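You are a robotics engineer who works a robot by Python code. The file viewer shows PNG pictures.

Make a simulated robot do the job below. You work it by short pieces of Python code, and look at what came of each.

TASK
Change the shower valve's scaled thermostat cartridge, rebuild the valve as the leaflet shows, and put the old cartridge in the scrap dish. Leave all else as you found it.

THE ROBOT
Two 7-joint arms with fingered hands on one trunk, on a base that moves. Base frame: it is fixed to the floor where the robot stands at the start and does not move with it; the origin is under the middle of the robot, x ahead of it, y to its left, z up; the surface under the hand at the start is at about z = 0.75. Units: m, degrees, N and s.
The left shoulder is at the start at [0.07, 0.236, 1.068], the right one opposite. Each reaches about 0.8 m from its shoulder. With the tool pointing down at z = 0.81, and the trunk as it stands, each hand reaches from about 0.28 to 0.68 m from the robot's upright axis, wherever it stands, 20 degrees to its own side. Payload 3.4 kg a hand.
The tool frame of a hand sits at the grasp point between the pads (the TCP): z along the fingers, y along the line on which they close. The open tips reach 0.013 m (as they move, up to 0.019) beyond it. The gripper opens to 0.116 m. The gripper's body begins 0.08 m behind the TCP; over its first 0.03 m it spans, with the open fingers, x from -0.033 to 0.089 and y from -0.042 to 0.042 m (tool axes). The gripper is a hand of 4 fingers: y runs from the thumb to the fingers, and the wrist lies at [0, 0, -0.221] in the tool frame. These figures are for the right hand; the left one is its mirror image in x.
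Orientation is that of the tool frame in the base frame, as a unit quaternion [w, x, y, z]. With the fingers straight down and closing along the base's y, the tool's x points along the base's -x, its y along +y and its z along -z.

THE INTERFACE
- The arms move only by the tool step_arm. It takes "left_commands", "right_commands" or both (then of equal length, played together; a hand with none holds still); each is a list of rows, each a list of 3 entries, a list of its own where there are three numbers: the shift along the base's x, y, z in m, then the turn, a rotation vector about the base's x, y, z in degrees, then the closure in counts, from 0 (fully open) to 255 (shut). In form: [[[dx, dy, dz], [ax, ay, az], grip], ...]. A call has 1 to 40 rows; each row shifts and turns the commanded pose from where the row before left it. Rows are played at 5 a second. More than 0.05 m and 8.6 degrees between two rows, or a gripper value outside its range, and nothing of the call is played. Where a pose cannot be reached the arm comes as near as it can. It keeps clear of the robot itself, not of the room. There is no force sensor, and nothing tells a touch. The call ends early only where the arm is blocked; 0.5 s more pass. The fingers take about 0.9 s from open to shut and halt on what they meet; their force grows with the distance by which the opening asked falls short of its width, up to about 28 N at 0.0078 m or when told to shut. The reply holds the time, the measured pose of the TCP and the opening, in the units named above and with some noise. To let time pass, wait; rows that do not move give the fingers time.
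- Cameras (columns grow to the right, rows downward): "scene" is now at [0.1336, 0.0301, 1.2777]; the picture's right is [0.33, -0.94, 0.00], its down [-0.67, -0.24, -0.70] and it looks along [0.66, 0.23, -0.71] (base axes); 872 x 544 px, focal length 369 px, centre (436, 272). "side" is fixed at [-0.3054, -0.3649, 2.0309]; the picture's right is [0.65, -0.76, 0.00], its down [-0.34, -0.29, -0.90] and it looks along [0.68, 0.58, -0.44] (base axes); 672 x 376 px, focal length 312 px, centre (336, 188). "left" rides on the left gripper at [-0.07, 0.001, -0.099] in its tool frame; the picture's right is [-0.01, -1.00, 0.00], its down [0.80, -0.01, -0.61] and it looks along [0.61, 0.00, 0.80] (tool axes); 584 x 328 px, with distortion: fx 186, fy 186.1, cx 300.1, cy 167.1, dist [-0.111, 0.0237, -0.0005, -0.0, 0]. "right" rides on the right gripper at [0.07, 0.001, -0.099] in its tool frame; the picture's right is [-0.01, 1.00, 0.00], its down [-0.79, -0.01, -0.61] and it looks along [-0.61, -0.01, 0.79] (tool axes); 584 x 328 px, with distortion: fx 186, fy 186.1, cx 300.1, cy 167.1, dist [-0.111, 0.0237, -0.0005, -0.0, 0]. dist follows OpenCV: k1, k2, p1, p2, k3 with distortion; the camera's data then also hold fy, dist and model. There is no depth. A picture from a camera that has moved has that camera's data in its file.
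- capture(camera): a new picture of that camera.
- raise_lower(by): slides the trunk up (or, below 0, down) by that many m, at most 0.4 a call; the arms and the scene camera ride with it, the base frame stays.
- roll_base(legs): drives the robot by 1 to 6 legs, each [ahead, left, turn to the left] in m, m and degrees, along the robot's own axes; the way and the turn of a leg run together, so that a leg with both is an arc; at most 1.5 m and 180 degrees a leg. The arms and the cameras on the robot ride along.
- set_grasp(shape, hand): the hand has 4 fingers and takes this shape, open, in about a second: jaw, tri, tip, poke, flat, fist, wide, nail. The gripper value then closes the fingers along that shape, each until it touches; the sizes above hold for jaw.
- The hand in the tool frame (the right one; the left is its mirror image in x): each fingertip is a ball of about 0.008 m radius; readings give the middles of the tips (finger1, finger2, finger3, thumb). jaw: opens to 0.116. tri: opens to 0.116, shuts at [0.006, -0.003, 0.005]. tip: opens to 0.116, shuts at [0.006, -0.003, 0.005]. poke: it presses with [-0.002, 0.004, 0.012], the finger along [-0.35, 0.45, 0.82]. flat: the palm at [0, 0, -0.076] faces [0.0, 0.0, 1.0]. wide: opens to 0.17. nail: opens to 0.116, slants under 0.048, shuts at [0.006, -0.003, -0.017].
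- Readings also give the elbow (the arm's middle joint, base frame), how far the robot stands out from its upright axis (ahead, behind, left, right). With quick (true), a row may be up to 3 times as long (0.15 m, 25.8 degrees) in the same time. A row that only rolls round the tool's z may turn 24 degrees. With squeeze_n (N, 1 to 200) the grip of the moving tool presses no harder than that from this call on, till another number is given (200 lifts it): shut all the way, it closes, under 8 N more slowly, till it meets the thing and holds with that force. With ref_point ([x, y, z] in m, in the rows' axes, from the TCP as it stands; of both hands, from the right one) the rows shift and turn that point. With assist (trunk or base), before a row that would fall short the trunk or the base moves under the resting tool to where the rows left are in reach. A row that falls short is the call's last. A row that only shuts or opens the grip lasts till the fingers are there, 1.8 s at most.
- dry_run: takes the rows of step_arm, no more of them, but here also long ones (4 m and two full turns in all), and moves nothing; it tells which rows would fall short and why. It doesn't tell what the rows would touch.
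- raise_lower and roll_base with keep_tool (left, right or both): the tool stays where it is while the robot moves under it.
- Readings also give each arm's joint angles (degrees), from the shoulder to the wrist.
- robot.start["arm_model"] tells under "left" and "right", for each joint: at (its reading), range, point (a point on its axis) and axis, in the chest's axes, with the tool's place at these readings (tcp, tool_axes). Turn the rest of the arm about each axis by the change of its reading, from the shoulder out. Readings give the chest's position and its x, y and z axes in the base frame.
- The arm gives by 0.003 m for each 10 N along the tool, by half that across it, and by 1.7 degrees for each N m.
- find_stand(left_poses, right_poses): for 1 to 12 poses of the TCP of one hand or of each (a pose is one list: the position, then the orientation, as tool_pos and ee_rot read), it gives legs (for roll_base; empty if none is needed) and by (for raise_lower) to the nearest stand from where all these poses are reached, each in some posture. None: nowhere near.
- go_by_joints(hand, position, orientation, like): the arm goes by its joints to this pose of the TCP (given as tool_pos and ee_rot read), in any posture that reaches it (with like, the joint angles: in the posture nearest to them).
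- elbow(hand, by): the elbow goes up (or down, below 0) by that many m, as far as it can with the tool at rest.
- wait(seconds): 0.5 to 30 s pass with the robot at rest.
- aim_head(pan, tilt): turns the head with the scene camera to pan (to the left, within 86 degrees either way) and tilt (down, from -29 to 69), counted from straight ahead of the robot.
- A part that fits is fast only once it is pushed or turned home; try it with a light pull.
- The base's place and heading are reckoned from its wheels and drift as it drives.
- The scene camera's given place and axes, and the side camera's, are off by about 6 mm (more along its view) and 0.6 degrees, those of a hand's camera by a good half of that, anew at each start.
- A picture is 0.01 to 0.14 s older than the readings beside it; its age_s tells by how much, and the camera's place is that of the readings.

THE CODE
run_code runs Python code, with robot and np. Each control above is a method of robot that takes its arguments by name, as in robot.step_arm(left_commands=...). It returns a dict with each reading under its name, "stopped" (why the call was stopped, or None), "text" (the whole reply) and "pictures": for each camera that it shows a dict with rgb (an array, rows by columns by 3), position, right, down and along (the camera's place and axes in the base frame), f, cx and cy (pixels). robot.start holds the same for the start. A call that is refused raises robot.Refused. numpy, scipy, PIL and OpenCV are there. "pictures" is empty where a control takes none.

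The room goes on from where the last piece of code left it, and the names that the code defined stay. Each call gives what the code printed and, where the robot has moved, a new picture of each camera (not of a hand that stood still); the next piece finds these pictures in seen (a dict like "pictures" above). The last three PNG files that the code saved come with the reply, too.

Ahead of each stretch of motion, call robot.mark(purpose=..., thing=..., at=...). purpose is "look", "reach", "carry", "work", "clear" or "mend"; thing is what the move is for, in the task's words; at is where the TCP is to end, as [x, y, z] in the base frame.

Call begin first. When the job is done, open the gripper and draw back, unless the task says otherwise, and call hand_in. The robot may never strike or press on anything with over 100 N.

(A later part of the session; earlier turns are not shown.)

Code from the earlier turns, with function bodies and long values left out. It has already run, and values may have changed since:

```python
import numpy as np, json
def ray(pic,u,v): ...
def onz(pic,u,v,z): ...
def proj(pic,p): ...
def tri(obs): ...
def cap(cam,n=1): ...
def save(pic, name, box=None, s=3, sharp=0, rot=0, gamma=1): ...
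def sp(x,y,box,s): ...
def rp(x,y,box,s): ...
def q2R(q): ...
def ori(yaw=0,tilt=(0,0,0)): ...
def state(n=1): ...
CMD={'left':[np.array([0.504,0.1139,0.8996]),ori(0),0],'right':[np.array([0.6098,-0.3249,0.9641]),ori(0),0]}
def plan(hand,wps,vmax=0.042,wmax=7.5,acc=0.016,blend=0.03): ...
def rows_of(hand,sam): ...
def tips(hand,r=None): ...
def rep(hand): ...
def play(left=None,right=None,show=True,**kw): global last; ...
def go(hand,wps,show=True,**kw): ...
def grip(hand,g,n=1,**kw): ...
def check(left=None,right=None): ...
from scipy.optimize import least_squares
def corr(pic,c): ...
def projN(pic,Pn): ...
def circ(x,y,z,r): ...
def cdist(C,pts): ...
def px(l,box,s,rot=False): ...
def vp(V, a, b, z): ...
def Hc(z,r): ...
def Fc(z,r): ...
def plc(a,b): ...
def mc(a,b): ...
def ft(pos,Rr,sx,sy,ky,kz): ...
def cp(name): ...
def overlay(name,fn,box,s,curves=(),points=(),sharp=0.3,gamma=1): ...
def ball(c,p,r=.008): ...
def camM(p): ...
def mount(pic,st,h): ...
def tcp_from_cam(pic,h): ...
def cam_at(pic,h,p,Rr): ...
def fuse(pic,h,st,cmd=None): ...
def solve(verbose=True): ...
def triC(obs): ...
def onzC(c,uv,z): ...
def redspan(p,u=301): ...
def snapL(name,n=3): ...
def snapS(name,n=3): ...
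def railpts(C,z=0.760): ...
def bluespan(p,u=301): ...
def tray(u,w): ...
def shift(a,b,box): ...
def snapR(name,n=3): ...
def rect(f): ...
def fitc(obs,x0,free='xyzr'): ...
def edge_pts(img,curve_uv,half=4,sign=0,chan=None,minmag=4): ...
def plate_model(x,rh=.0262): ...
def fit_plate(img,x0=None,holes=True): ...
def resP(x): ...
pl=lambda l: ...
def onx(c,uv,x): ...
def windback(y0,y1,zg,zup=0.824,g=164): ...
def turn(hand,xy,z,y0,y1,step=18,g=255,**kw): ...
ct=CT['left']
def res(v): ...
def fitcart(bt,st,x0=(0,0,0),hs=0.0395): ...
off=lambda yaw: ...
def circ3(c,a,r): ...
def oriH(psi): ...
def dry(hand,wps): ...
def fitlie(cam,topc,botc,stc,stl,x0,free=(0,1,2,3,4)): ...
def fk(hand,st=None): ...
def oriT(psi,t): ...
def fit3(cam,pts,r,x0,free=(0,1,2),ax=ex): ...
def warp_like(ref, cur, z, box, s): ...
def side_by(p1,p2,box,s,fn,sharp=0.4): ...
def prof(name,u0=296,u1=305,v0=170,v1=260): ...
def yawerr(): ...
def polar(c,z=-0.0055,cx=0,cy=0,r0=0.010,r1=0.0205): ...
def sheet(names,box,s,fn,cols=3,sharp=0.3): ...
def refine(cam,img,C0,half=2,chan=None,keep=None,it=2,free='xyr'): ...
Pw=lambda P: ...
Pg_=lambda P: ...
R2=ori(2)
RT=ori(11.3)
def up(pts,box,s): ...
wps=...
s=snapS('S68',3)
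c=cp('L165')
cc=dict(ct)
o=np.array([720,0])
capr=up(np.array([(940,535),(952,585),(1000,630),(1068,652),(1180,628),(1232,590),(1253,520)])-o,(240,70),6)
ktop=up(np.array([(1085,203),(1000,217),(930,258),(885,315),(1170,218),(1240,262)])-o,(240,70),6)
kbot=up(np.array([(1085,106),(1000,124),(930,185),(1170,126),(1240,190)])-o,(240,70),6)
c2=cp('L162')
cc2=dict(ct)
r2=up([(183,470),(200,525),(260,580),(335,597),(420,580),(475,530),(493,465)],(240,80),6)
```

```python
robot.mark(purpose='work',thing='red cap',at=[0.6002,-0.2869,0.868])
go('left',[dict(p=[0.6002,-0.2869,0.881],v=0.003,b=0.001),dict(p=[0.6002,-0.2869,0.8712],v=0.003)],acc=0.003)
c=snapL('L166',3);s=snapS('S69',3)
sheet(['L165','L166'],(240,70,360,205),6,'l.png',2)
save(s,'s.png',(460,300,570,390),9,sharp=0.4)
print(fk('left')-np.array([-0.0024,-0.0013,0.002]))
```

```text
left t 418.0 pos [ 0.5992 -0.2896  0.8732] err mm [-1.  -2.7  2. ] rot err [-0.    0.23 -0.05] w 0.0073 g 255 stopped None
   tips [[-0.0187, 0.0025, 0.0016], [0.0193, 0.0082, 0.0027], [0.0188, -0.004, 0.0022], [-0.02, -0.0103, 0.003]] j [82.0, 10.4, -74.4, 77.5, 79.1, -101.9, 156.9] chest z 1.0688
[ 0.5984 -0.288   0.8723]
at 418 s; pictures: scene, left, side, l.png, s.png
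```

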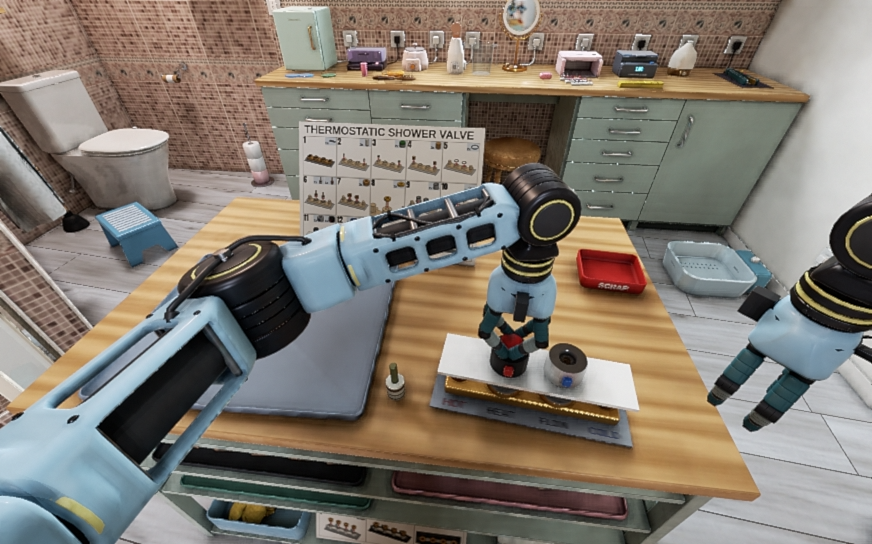

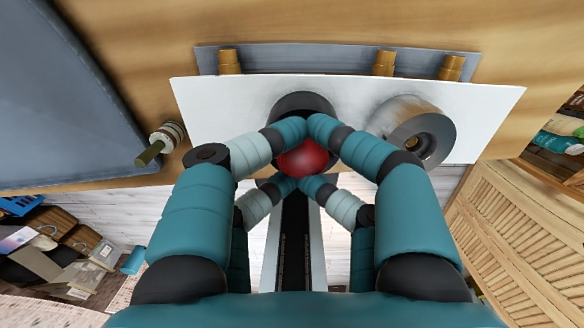

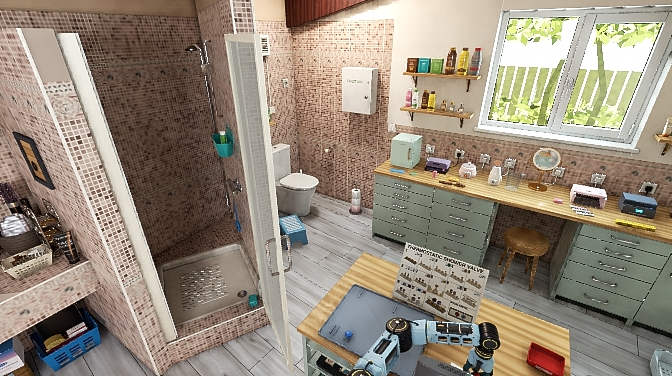

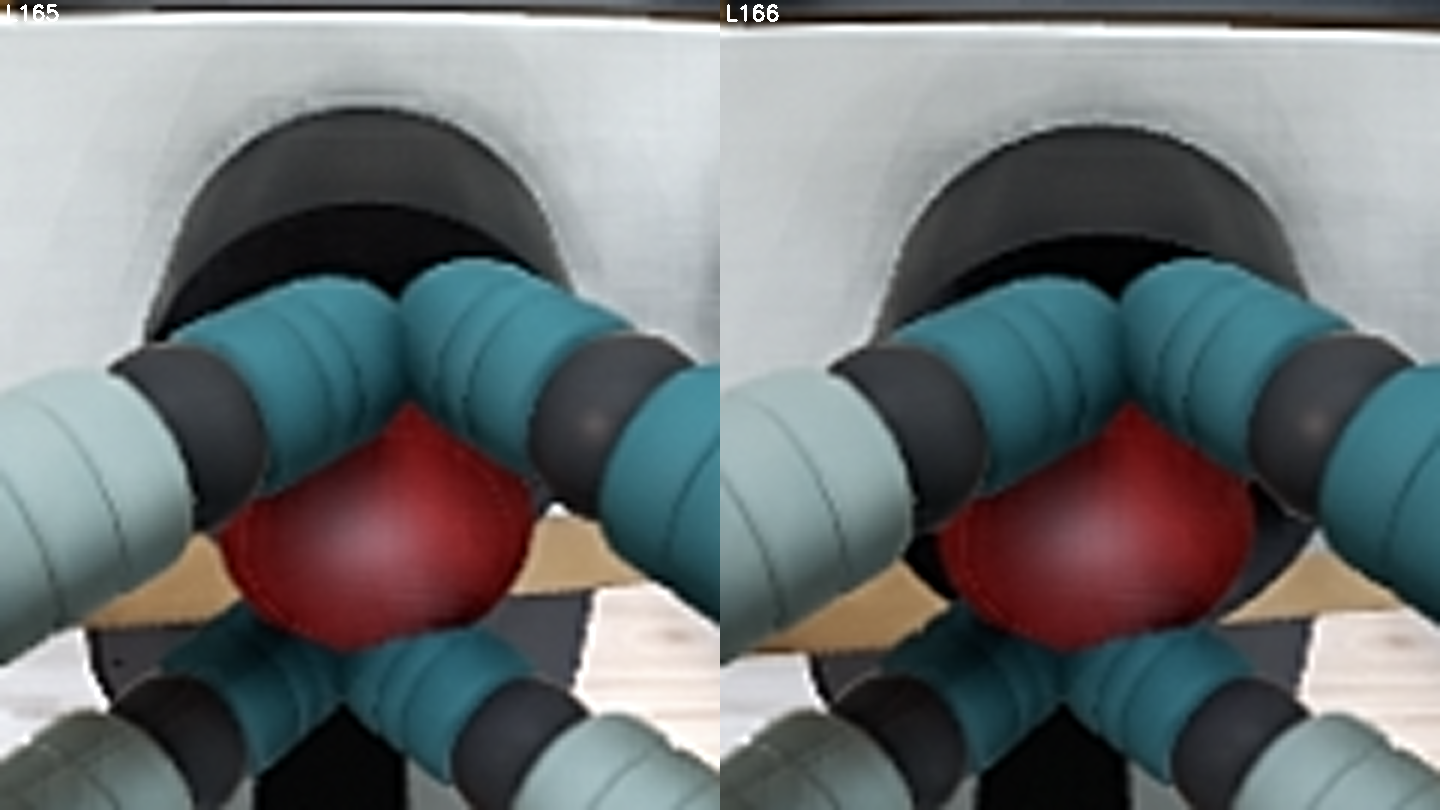

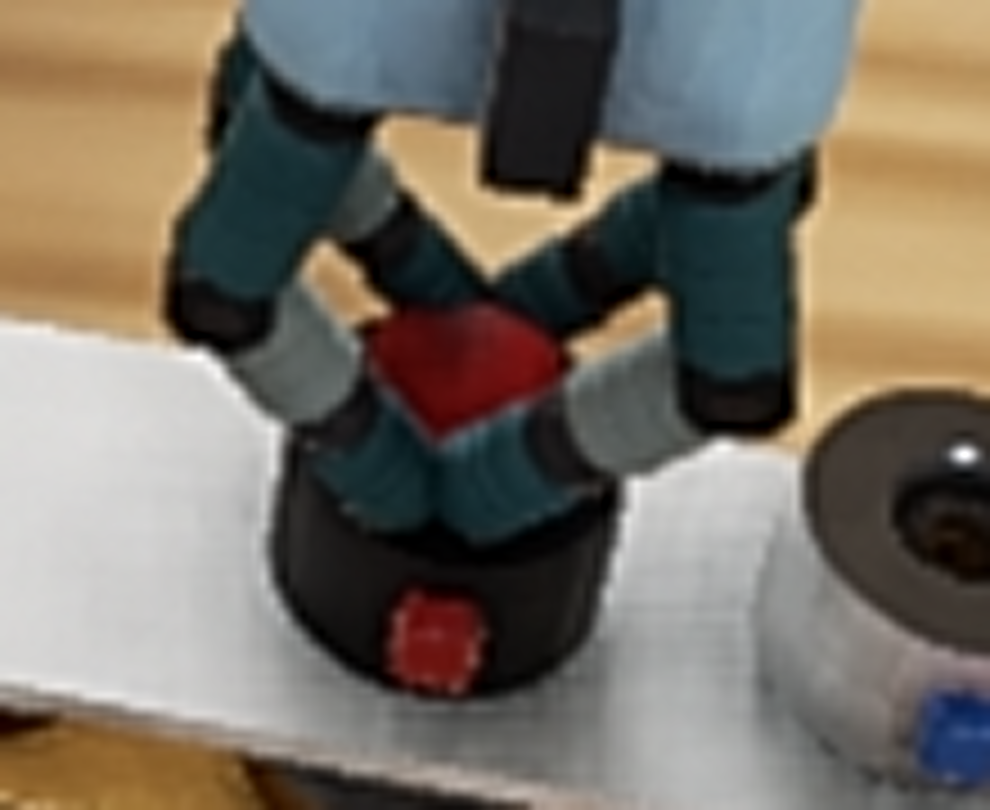

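```python
go('left',[dict(p=[0.6002,-0.2871,0.8645],v=0.002)],acc=0.003)
c=snapL('L167',3);s=snapS('S70',3)
sheet(['L166','L167'],(240,70,360,205),6,'l.png',2)
save(s,'s.png',(460,300,570,390),9,sharp=0.4)
print(fk('left')-np.array([-0.0024,-0.0013,0.002]))
```

```text
left t 418.9 pos [ 0.5991 -0.2895  0.8728] err mm [-1.1 -2.4  8.3] rot err [-0.23  0.11 -0.17] w 0.0078 g 255 stopped None
   tips [[-0.0187, 0.0025, 0.0016], [0.0193, 0.0082, 0.0027], [0.0188, -0.004, 0.0022], [-0.02, -0.0103, 0.003]] j [81.8, 10.3, -74.4, 77.2, 78.9, -101.6, 156.4] chest z 1.0695
[ 0.5966 -0.2885  0.8721]
at 419 s; pictures: scene, side, l.png, s.png
```

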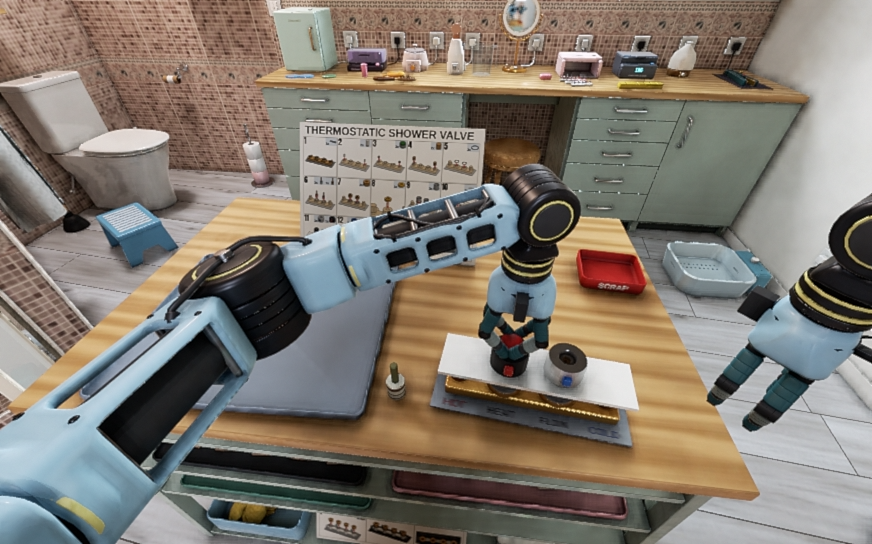

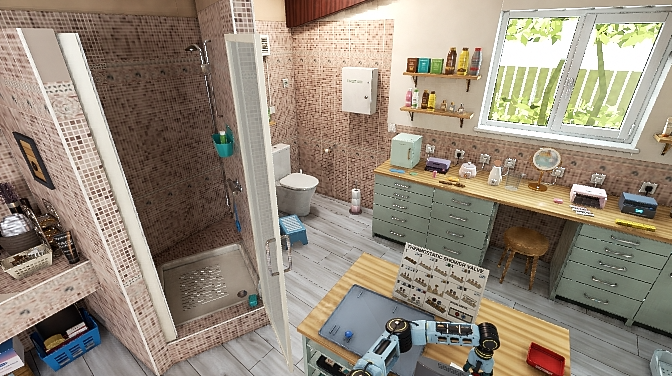

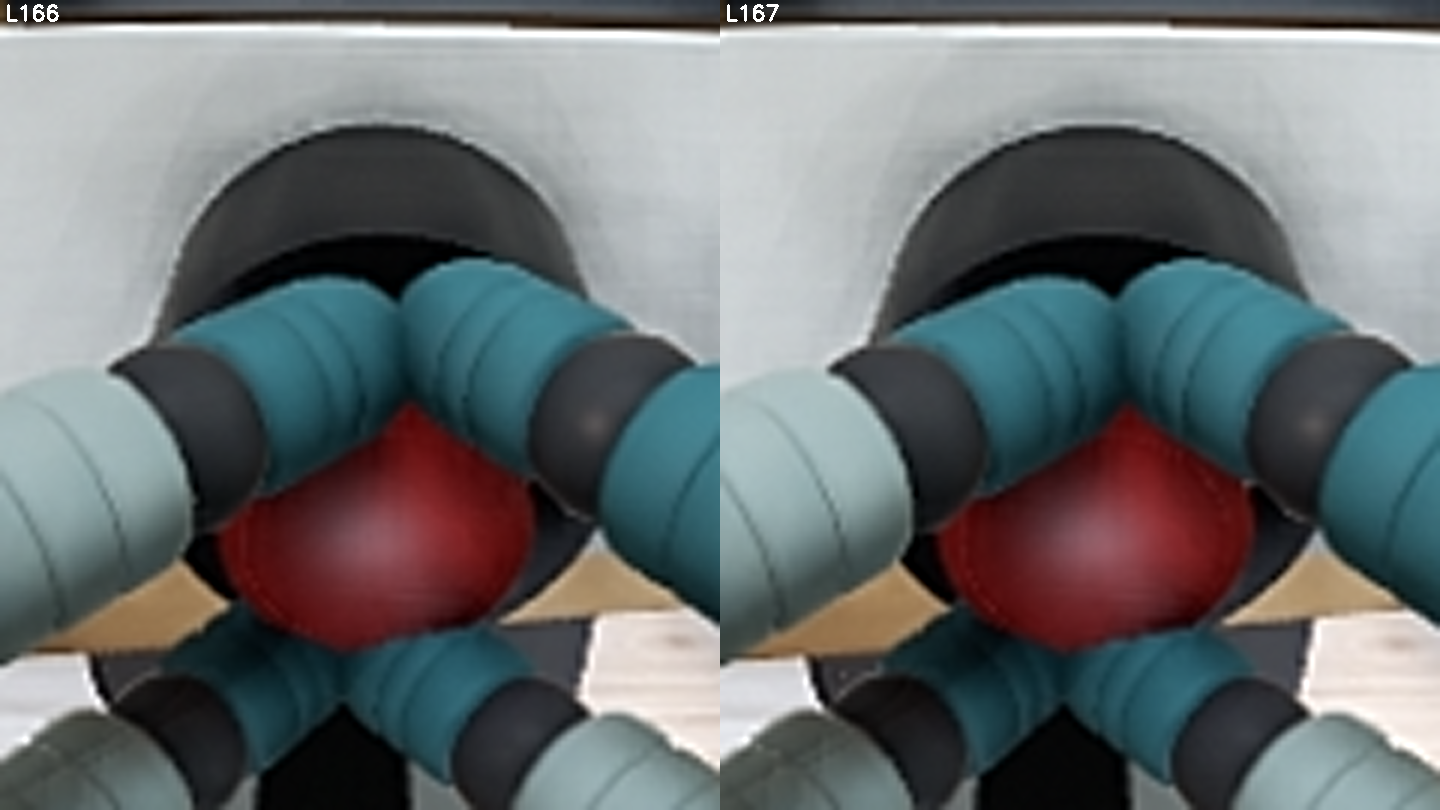

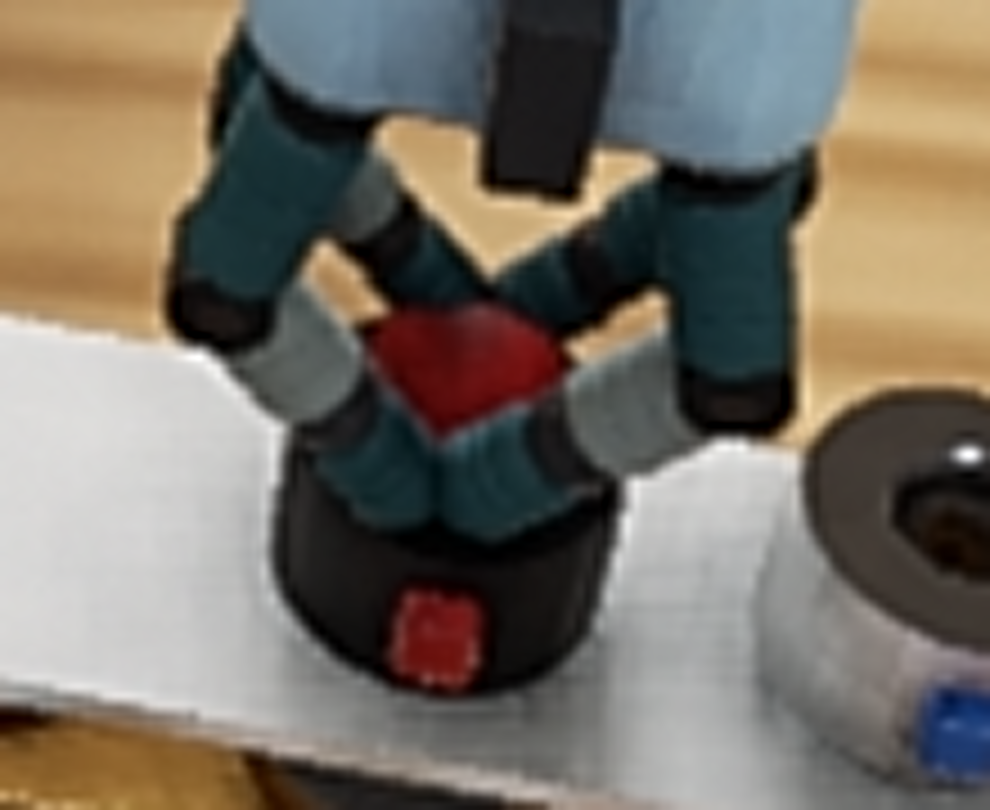

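```python
go('left',[dict(p=[0.6002,-0.2874,0.8735],v=0.004)],acc=0.004,show=False)
grip('left',195)
c=snapL('L168',3);s=snapS('S71',3)
sheet(['L167','L168'],(240,70,360,205),6,'l.png',2)
side_by(cp('S5'),s,(470,310,560,390),8,'s.png')
```

```text
left t 421.6 pos [ 0.597  -0.2899  0.8729] err mm [-3.2 -2.5 -0.6] rot err [ 0.11  0.35 -0.05] w 0.0292 g 195 stopped None
   tips [[-0.0191, 0.0217, 0.0052], [0.0192, 0.0221, 0.0039], [0.0192, -0.021, 0.0058], [-0.0195, -0.023, 0.0052]] j [81.8, 10.4, -74.1, 77.8, 79.1, -102.1, 157.1] chest z 1.0686
at 422 s; pictures: scene, left, side, l.png, s.png
```

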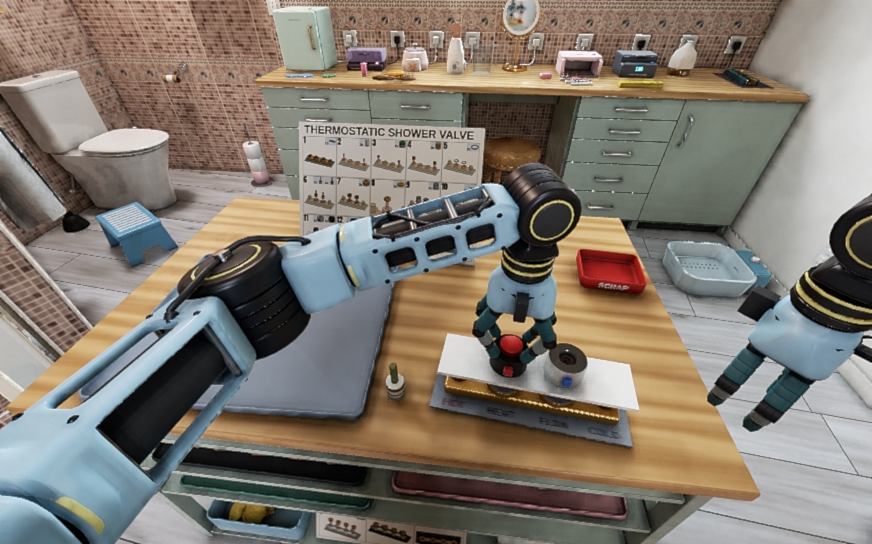

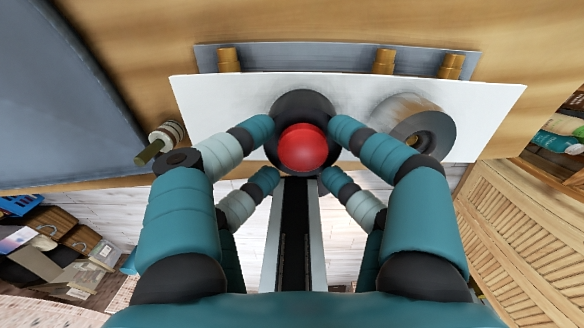

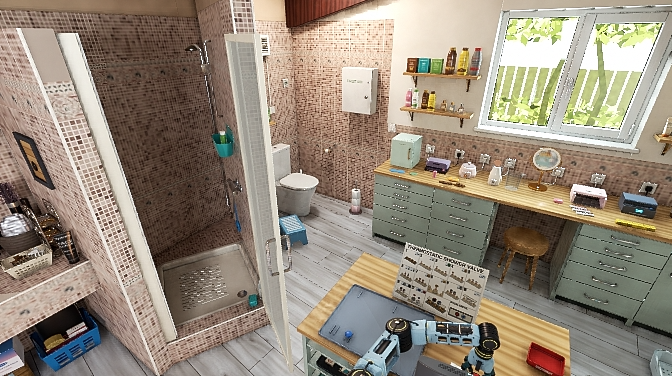

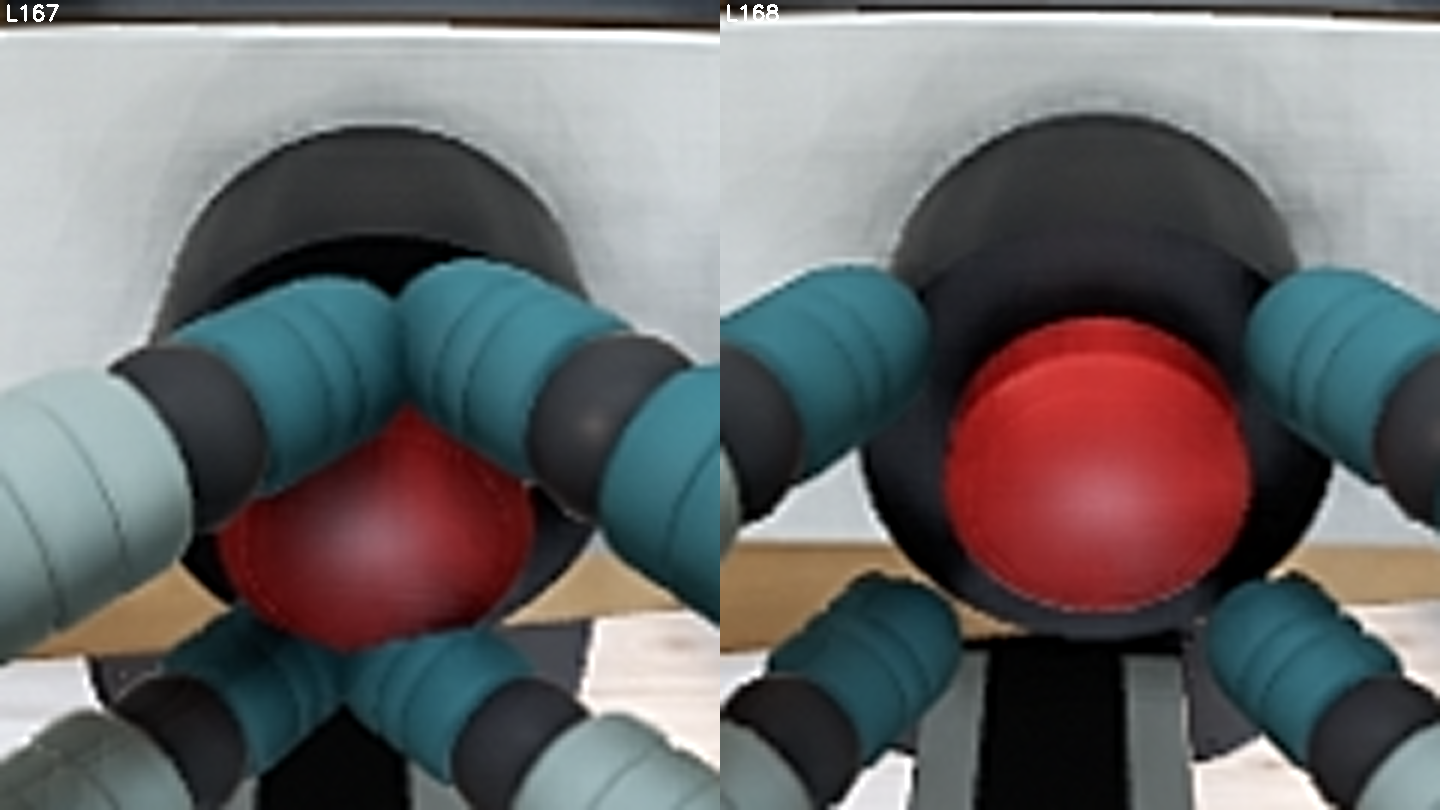

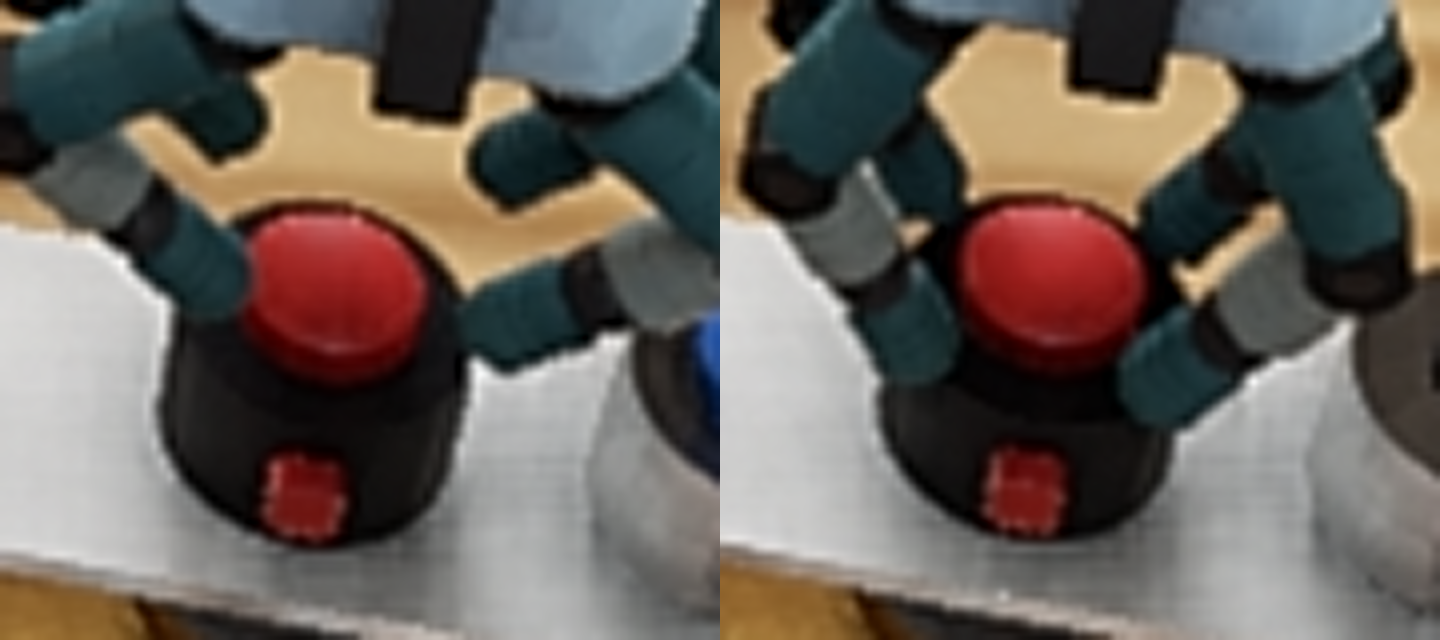

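```python
def press_cap(cx,cy,zlow=0.8755):
    d=0.019*np.array([np.cos(np.radians(2)),np.sin(np.radians(2))])
    wps=[dict(p=[cx,cy,0.891],v=0.010,b=0.006),dict(p=[cx-d[0],cy-d[1],0.891],g=247,v=0.008,b=0.004),dict(p=[cx-d[0],cy-d[1],zlow],v=0.003)]
    return go('left',wps,acc=0.006)
robot.mark(purpose='work',thing='red cap',at=[0.582,-0.2885,0.880])
press_cap(0.601,-0.2878)
c=snapL('L169',3);s=snapS('S72',3)
sheet(['L168','L169'],(240,50,360,205),5,'l.png',2)
side_by(cp('S5'),s,(470,310,560,390),8,'s.png')
print(fk('left')-np.array([-0.0024,-0.0013,0.002]))
```

```text
left t 424.4 pos [ 0.5792 -0.2905  0.8832] err mm [-2.8 -2.   7.7] rot err [-0.11 -0.46  0.18] w 0.0041 g 247 stopped None
   tips [[-0.0189, 0.0091, 0.0032], [0.0184, 0.0103, 0.0048], [0.0197, -0.0101, 0.0055], [-0.0184, -0.0084, 0.0041]] j [81.5, 11.5, -73.0, 82.7, 79.1, -103.6, 160.6] chest z 1.0688
[ 0.581  -0.2905  0.8821]
at 424 s; pictures: scene, left, side, l.png, s.png
```

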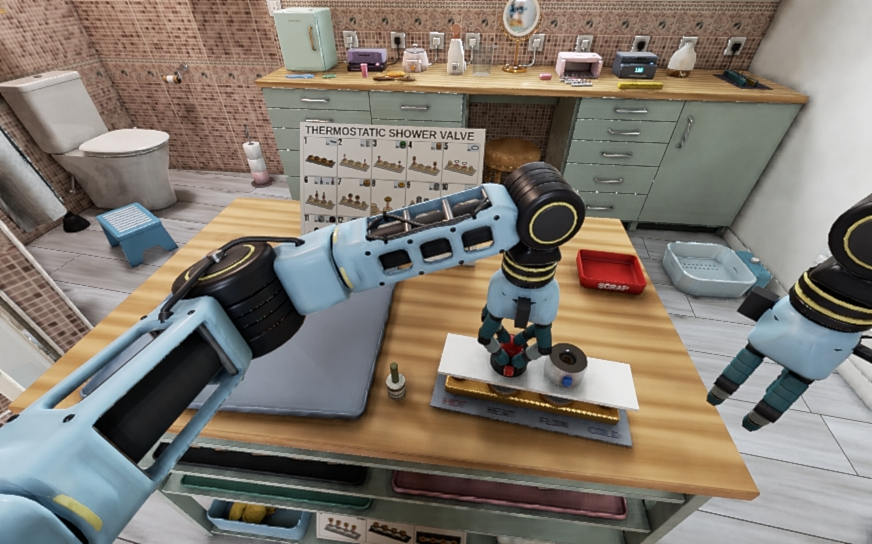

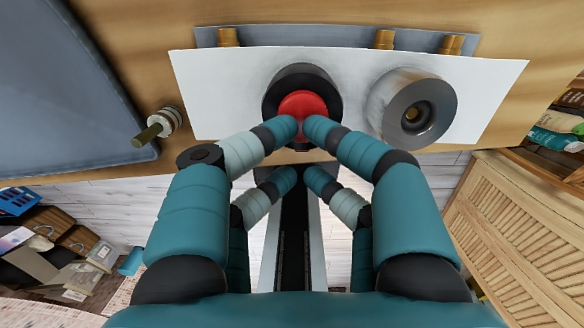

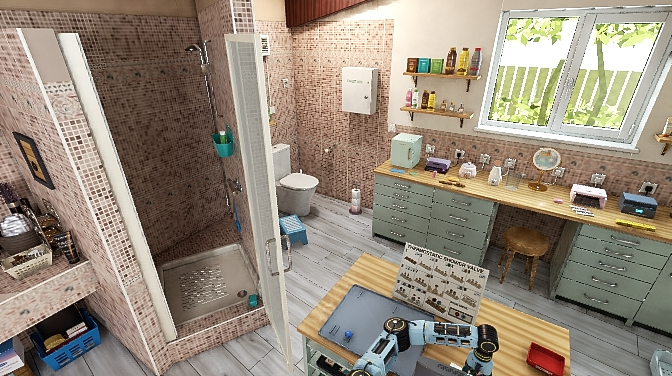

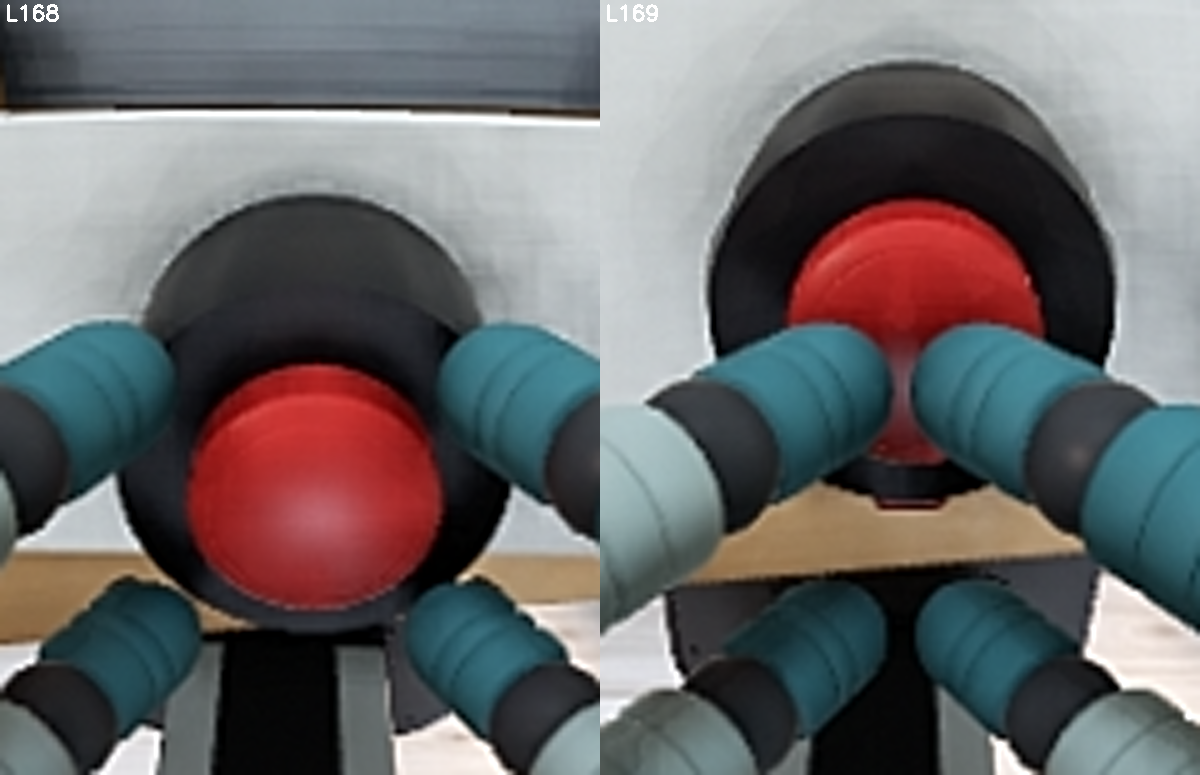

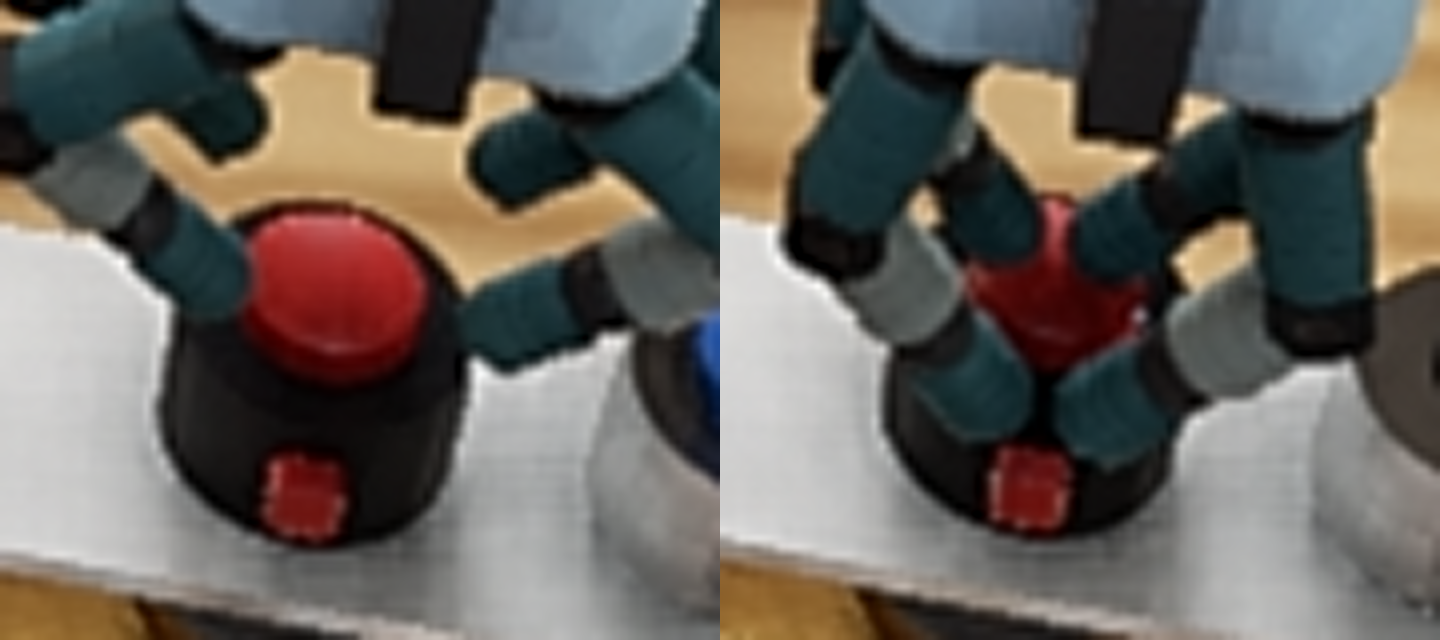

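```python
for n in ['L3','L4','L5','LT','L7']:
    print(n,tcp_from_cam(cp(n),'left')[0])
sheet(['L3','L4','L5','LT','L7','L168'],(240,60,360,205),3.6,'l.png',3,sharp=0.4)
```

```text
L3 [0.4998 0.1141 0.894 ]
L4 [ 0.5954 -0.209   0.89  ]
L5 [ 0.5937 -0.2928  0.8632]
LT [0.005  0.0001 0.0052]
L7 [0.4751 0.3133 0.7706]
at 424 s; pictures: l.png
```

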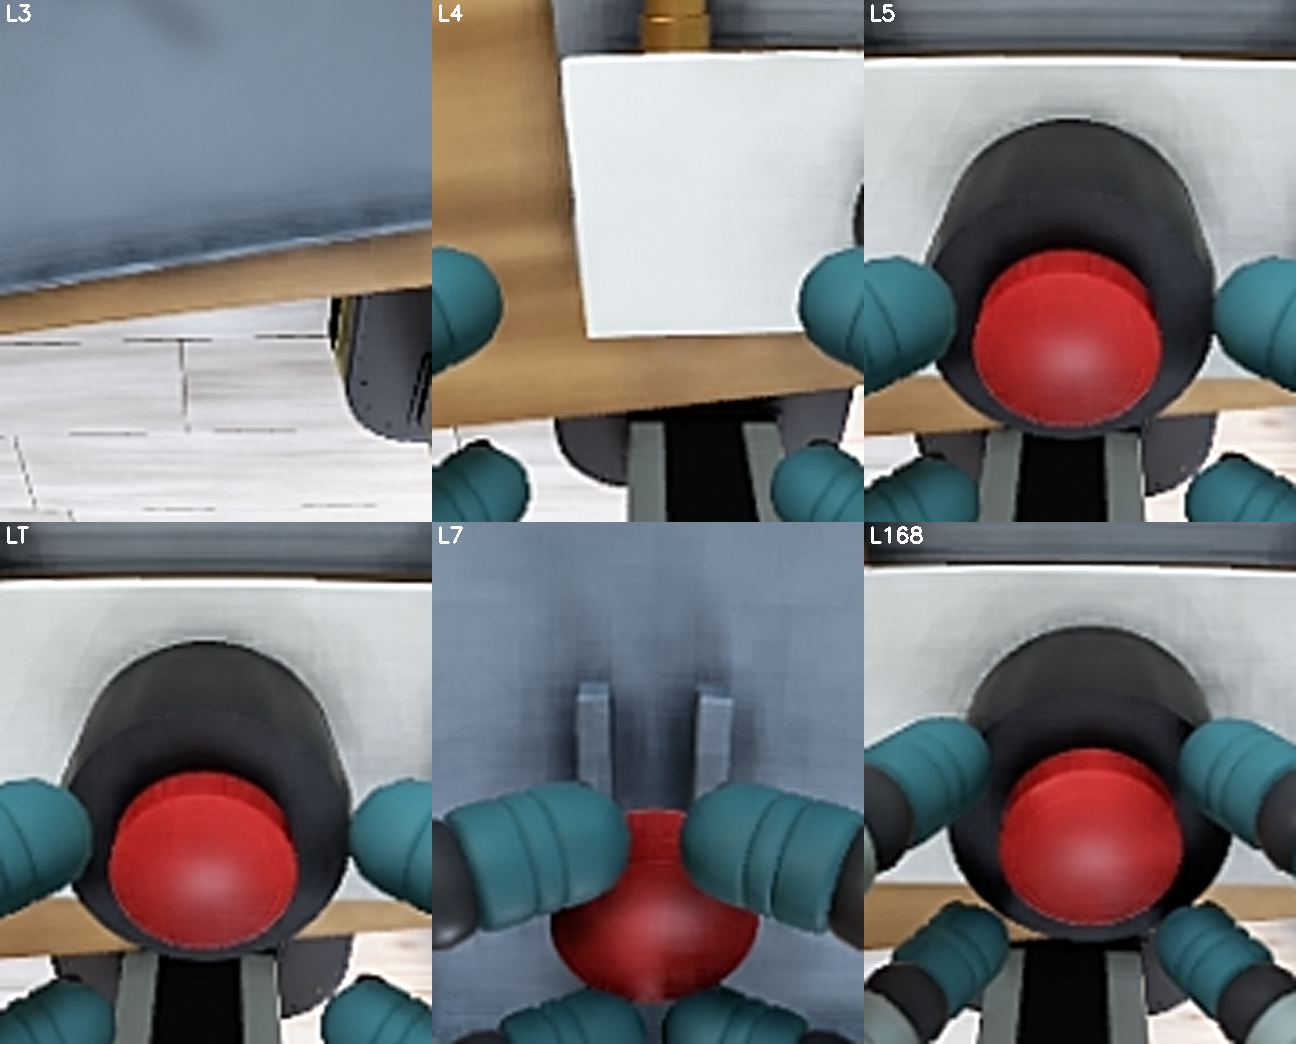

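```python
from scipy.ndimage import map_coordinates
def edgepts(img,uv,ctr,half=2.5):
    out=[]
    for i,p in enumerate(uv):
        n=p-ctr;n/=np.linalg.norm(n);t=np.linspace(-half,half,41)
        pr=map_coordinates(img,[p[1]+t*n[1],p[0]+t*n[0]],order=1)
        a,b=pr[:5].mean(),pr[-5:].mean()
        if abs(a-b)<8: continue
        f=np.clip((pr-b)/(a-b),0,1);out.append(p+n*(t[0]+np.trapezoid(f,t)))
    return np.array(out)
def arc(x,y,z,r,a0,a1,n=15):
    a=np.radians(np.linspace(a0,a1,n));return np.stack([x+r*np.cos(a),y+r*np.sin(a),z+0*a],1)
def capfit(name,x0,ch,arcs,show=None):
    c=cp(name);cc=dict(ct);cc['rgb']=c['rgb'];rgb=np.asarray(c['rgb']).astype(float)
    lum=rgb.mean(2);colr=rgb[...,ch]
    x=np.array(x0,float) # x,y,z(knob top, tool), dh (cap offset up)
    def model(x,k):
        if k=='kb': return (x[0],x[1],x[2]+0.030,0.0265)
        if k=='kt': return (x[0],x[1],x[2],0.0265)
        if k=='cb': return (x[0],x[1],x[2]-x[3],0.016)
        if k=='ctp': return (x[0],x[1],x[2]-x[3]-0.008,0.016)
    for it in range(4):
        obs=[]
        for k,a0,a1 in arcs:
            m=model(x,k);uv=projN(cc,arc(*m,a0,a1));ctr=projN(cc,np.array([m[:3]]))[0]
            e=edgepts(lum if k[0]=='k' else colr,uv,ctr,3 if it<2 else 2)
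            if len(e): obs.append((k,e))
        s=least_squares(lambda v:np.concatenate([cdist(projN(cc,circ(*model(v,k))),e) for k,e in obs]),x,x_scale=0.001,loss='soft_l1',f_scale=0.3);x=s.x
    if show: overlay(cc,show,(240,50,360,205),6,curves=[circ(*model(x,k)) for k in('kb','kt','cb','ctp')])
    return np.round(x*1000,2),round(float(np.sqrt(np.mean(s.fun**2))),2)
ARC=[('kb',140,220),('kt',-40,40),('cb',140,220),('ctp',-80,80)]
print('L5',capfit('L5',[0,0.003,0.009,0],0,ARC,'f1.png'))
print('L168',capfit('L168',[-0.001,-0.001,0.013,0],0,ARC,'f2.png'))
print('L169',capfit('L169',[-0.02,-0.001,0.0225,0],0,[('kb',150,210),('kt',95,120),('kt',240,265),('cb',130,230)],'f3.png'))
```

```text
L5 (array([-2.95,  2.74,  5.68,  1.27]), 0.72)
L168 (array([-4.71, -1.07,  9.84,  0.94]), 0.72)
L169 (array([-20.28,  -0.73,  23.52,   5.61]), 0.2)
at 424 s; pictures: f1.png, f2.png, f3.png
```

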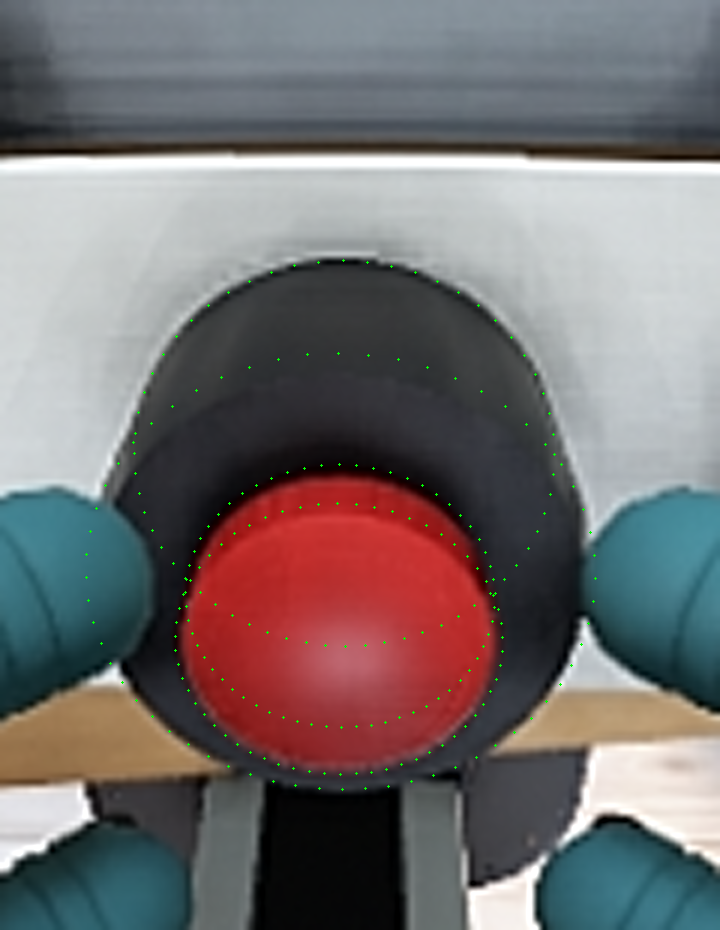

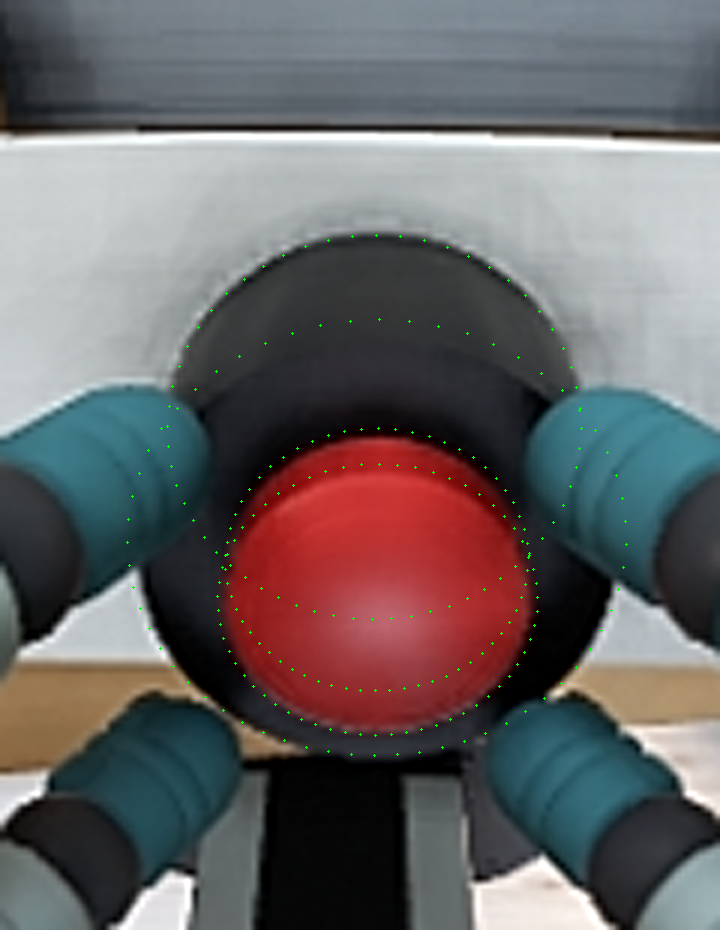

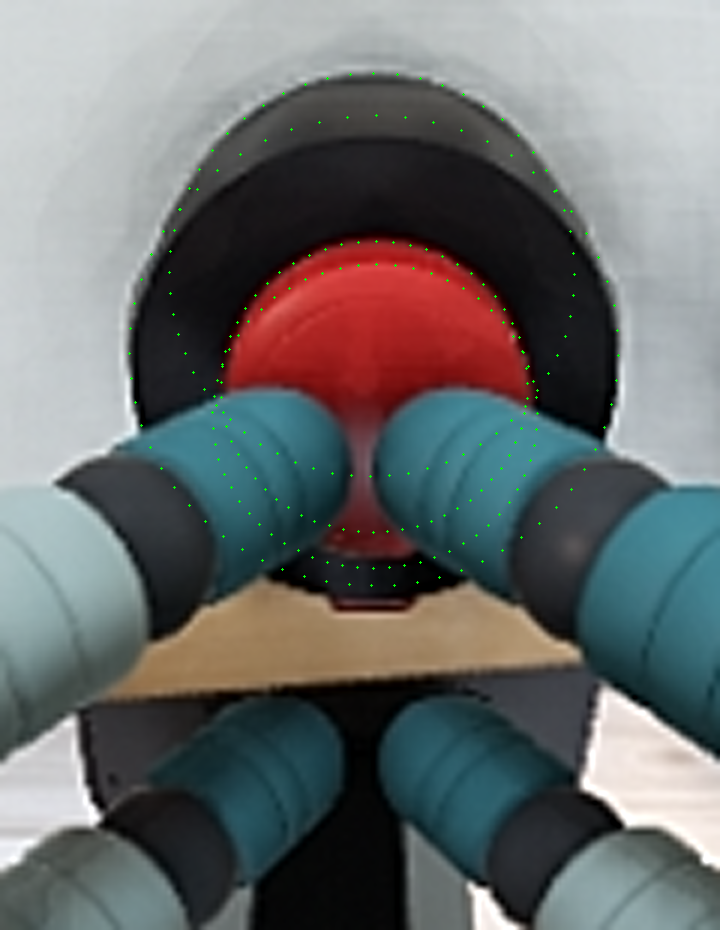

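```python
robot.mark(purpose='reach',thing='blue cap',at=[0.496,0.2405,0.779])
p=CMD['left'][0]
wps=[dict(p=[p[0],p[1],0.905],v=0.02,b=0.012),dict(p=[0.56,-0.12,0.90],g=210,b=0.05),dict(p=[0.496,0.2408,0.845],R=RT,g=185,b=0.035),dict(p=[0.496,0.2408,0.797],v=0.022)]
go('left',wps,vmax=0.046,acc=0.016)
c=snapL('L170',3);s=snapS('S73',3)
save(c,'l.png',(240,70,360,190),8,sharp=0.3)
side_by(cp('S5'),s,(470,310,600,400),5.5,'s.png')
print(fk('left')-np.array([-0.0024,-0.0013,0.002]))
```

```text
left t 429.3 pos [0.4947 0.2405 0.7977] err mm [-1.3 -0.3  0.7] rot err [-0.23 -0.02  0.29] w 0.0301 g 185 stopped None
   tips [[-0.0179, 0.024, 0.005], [0.0195, 0.0235, 0.0053], [0.0191, -0.0242, 0.0051], [-0.0183, -0.0242, 0.0052]] j [63.0, 91.5, -72.4, 93.3, 90.3, -80.5, 103.2] chest z 1.0717
[0.495  0.2403 0.7979]
at 429 s; pictures: scene, left, side, l.png, s.png
```

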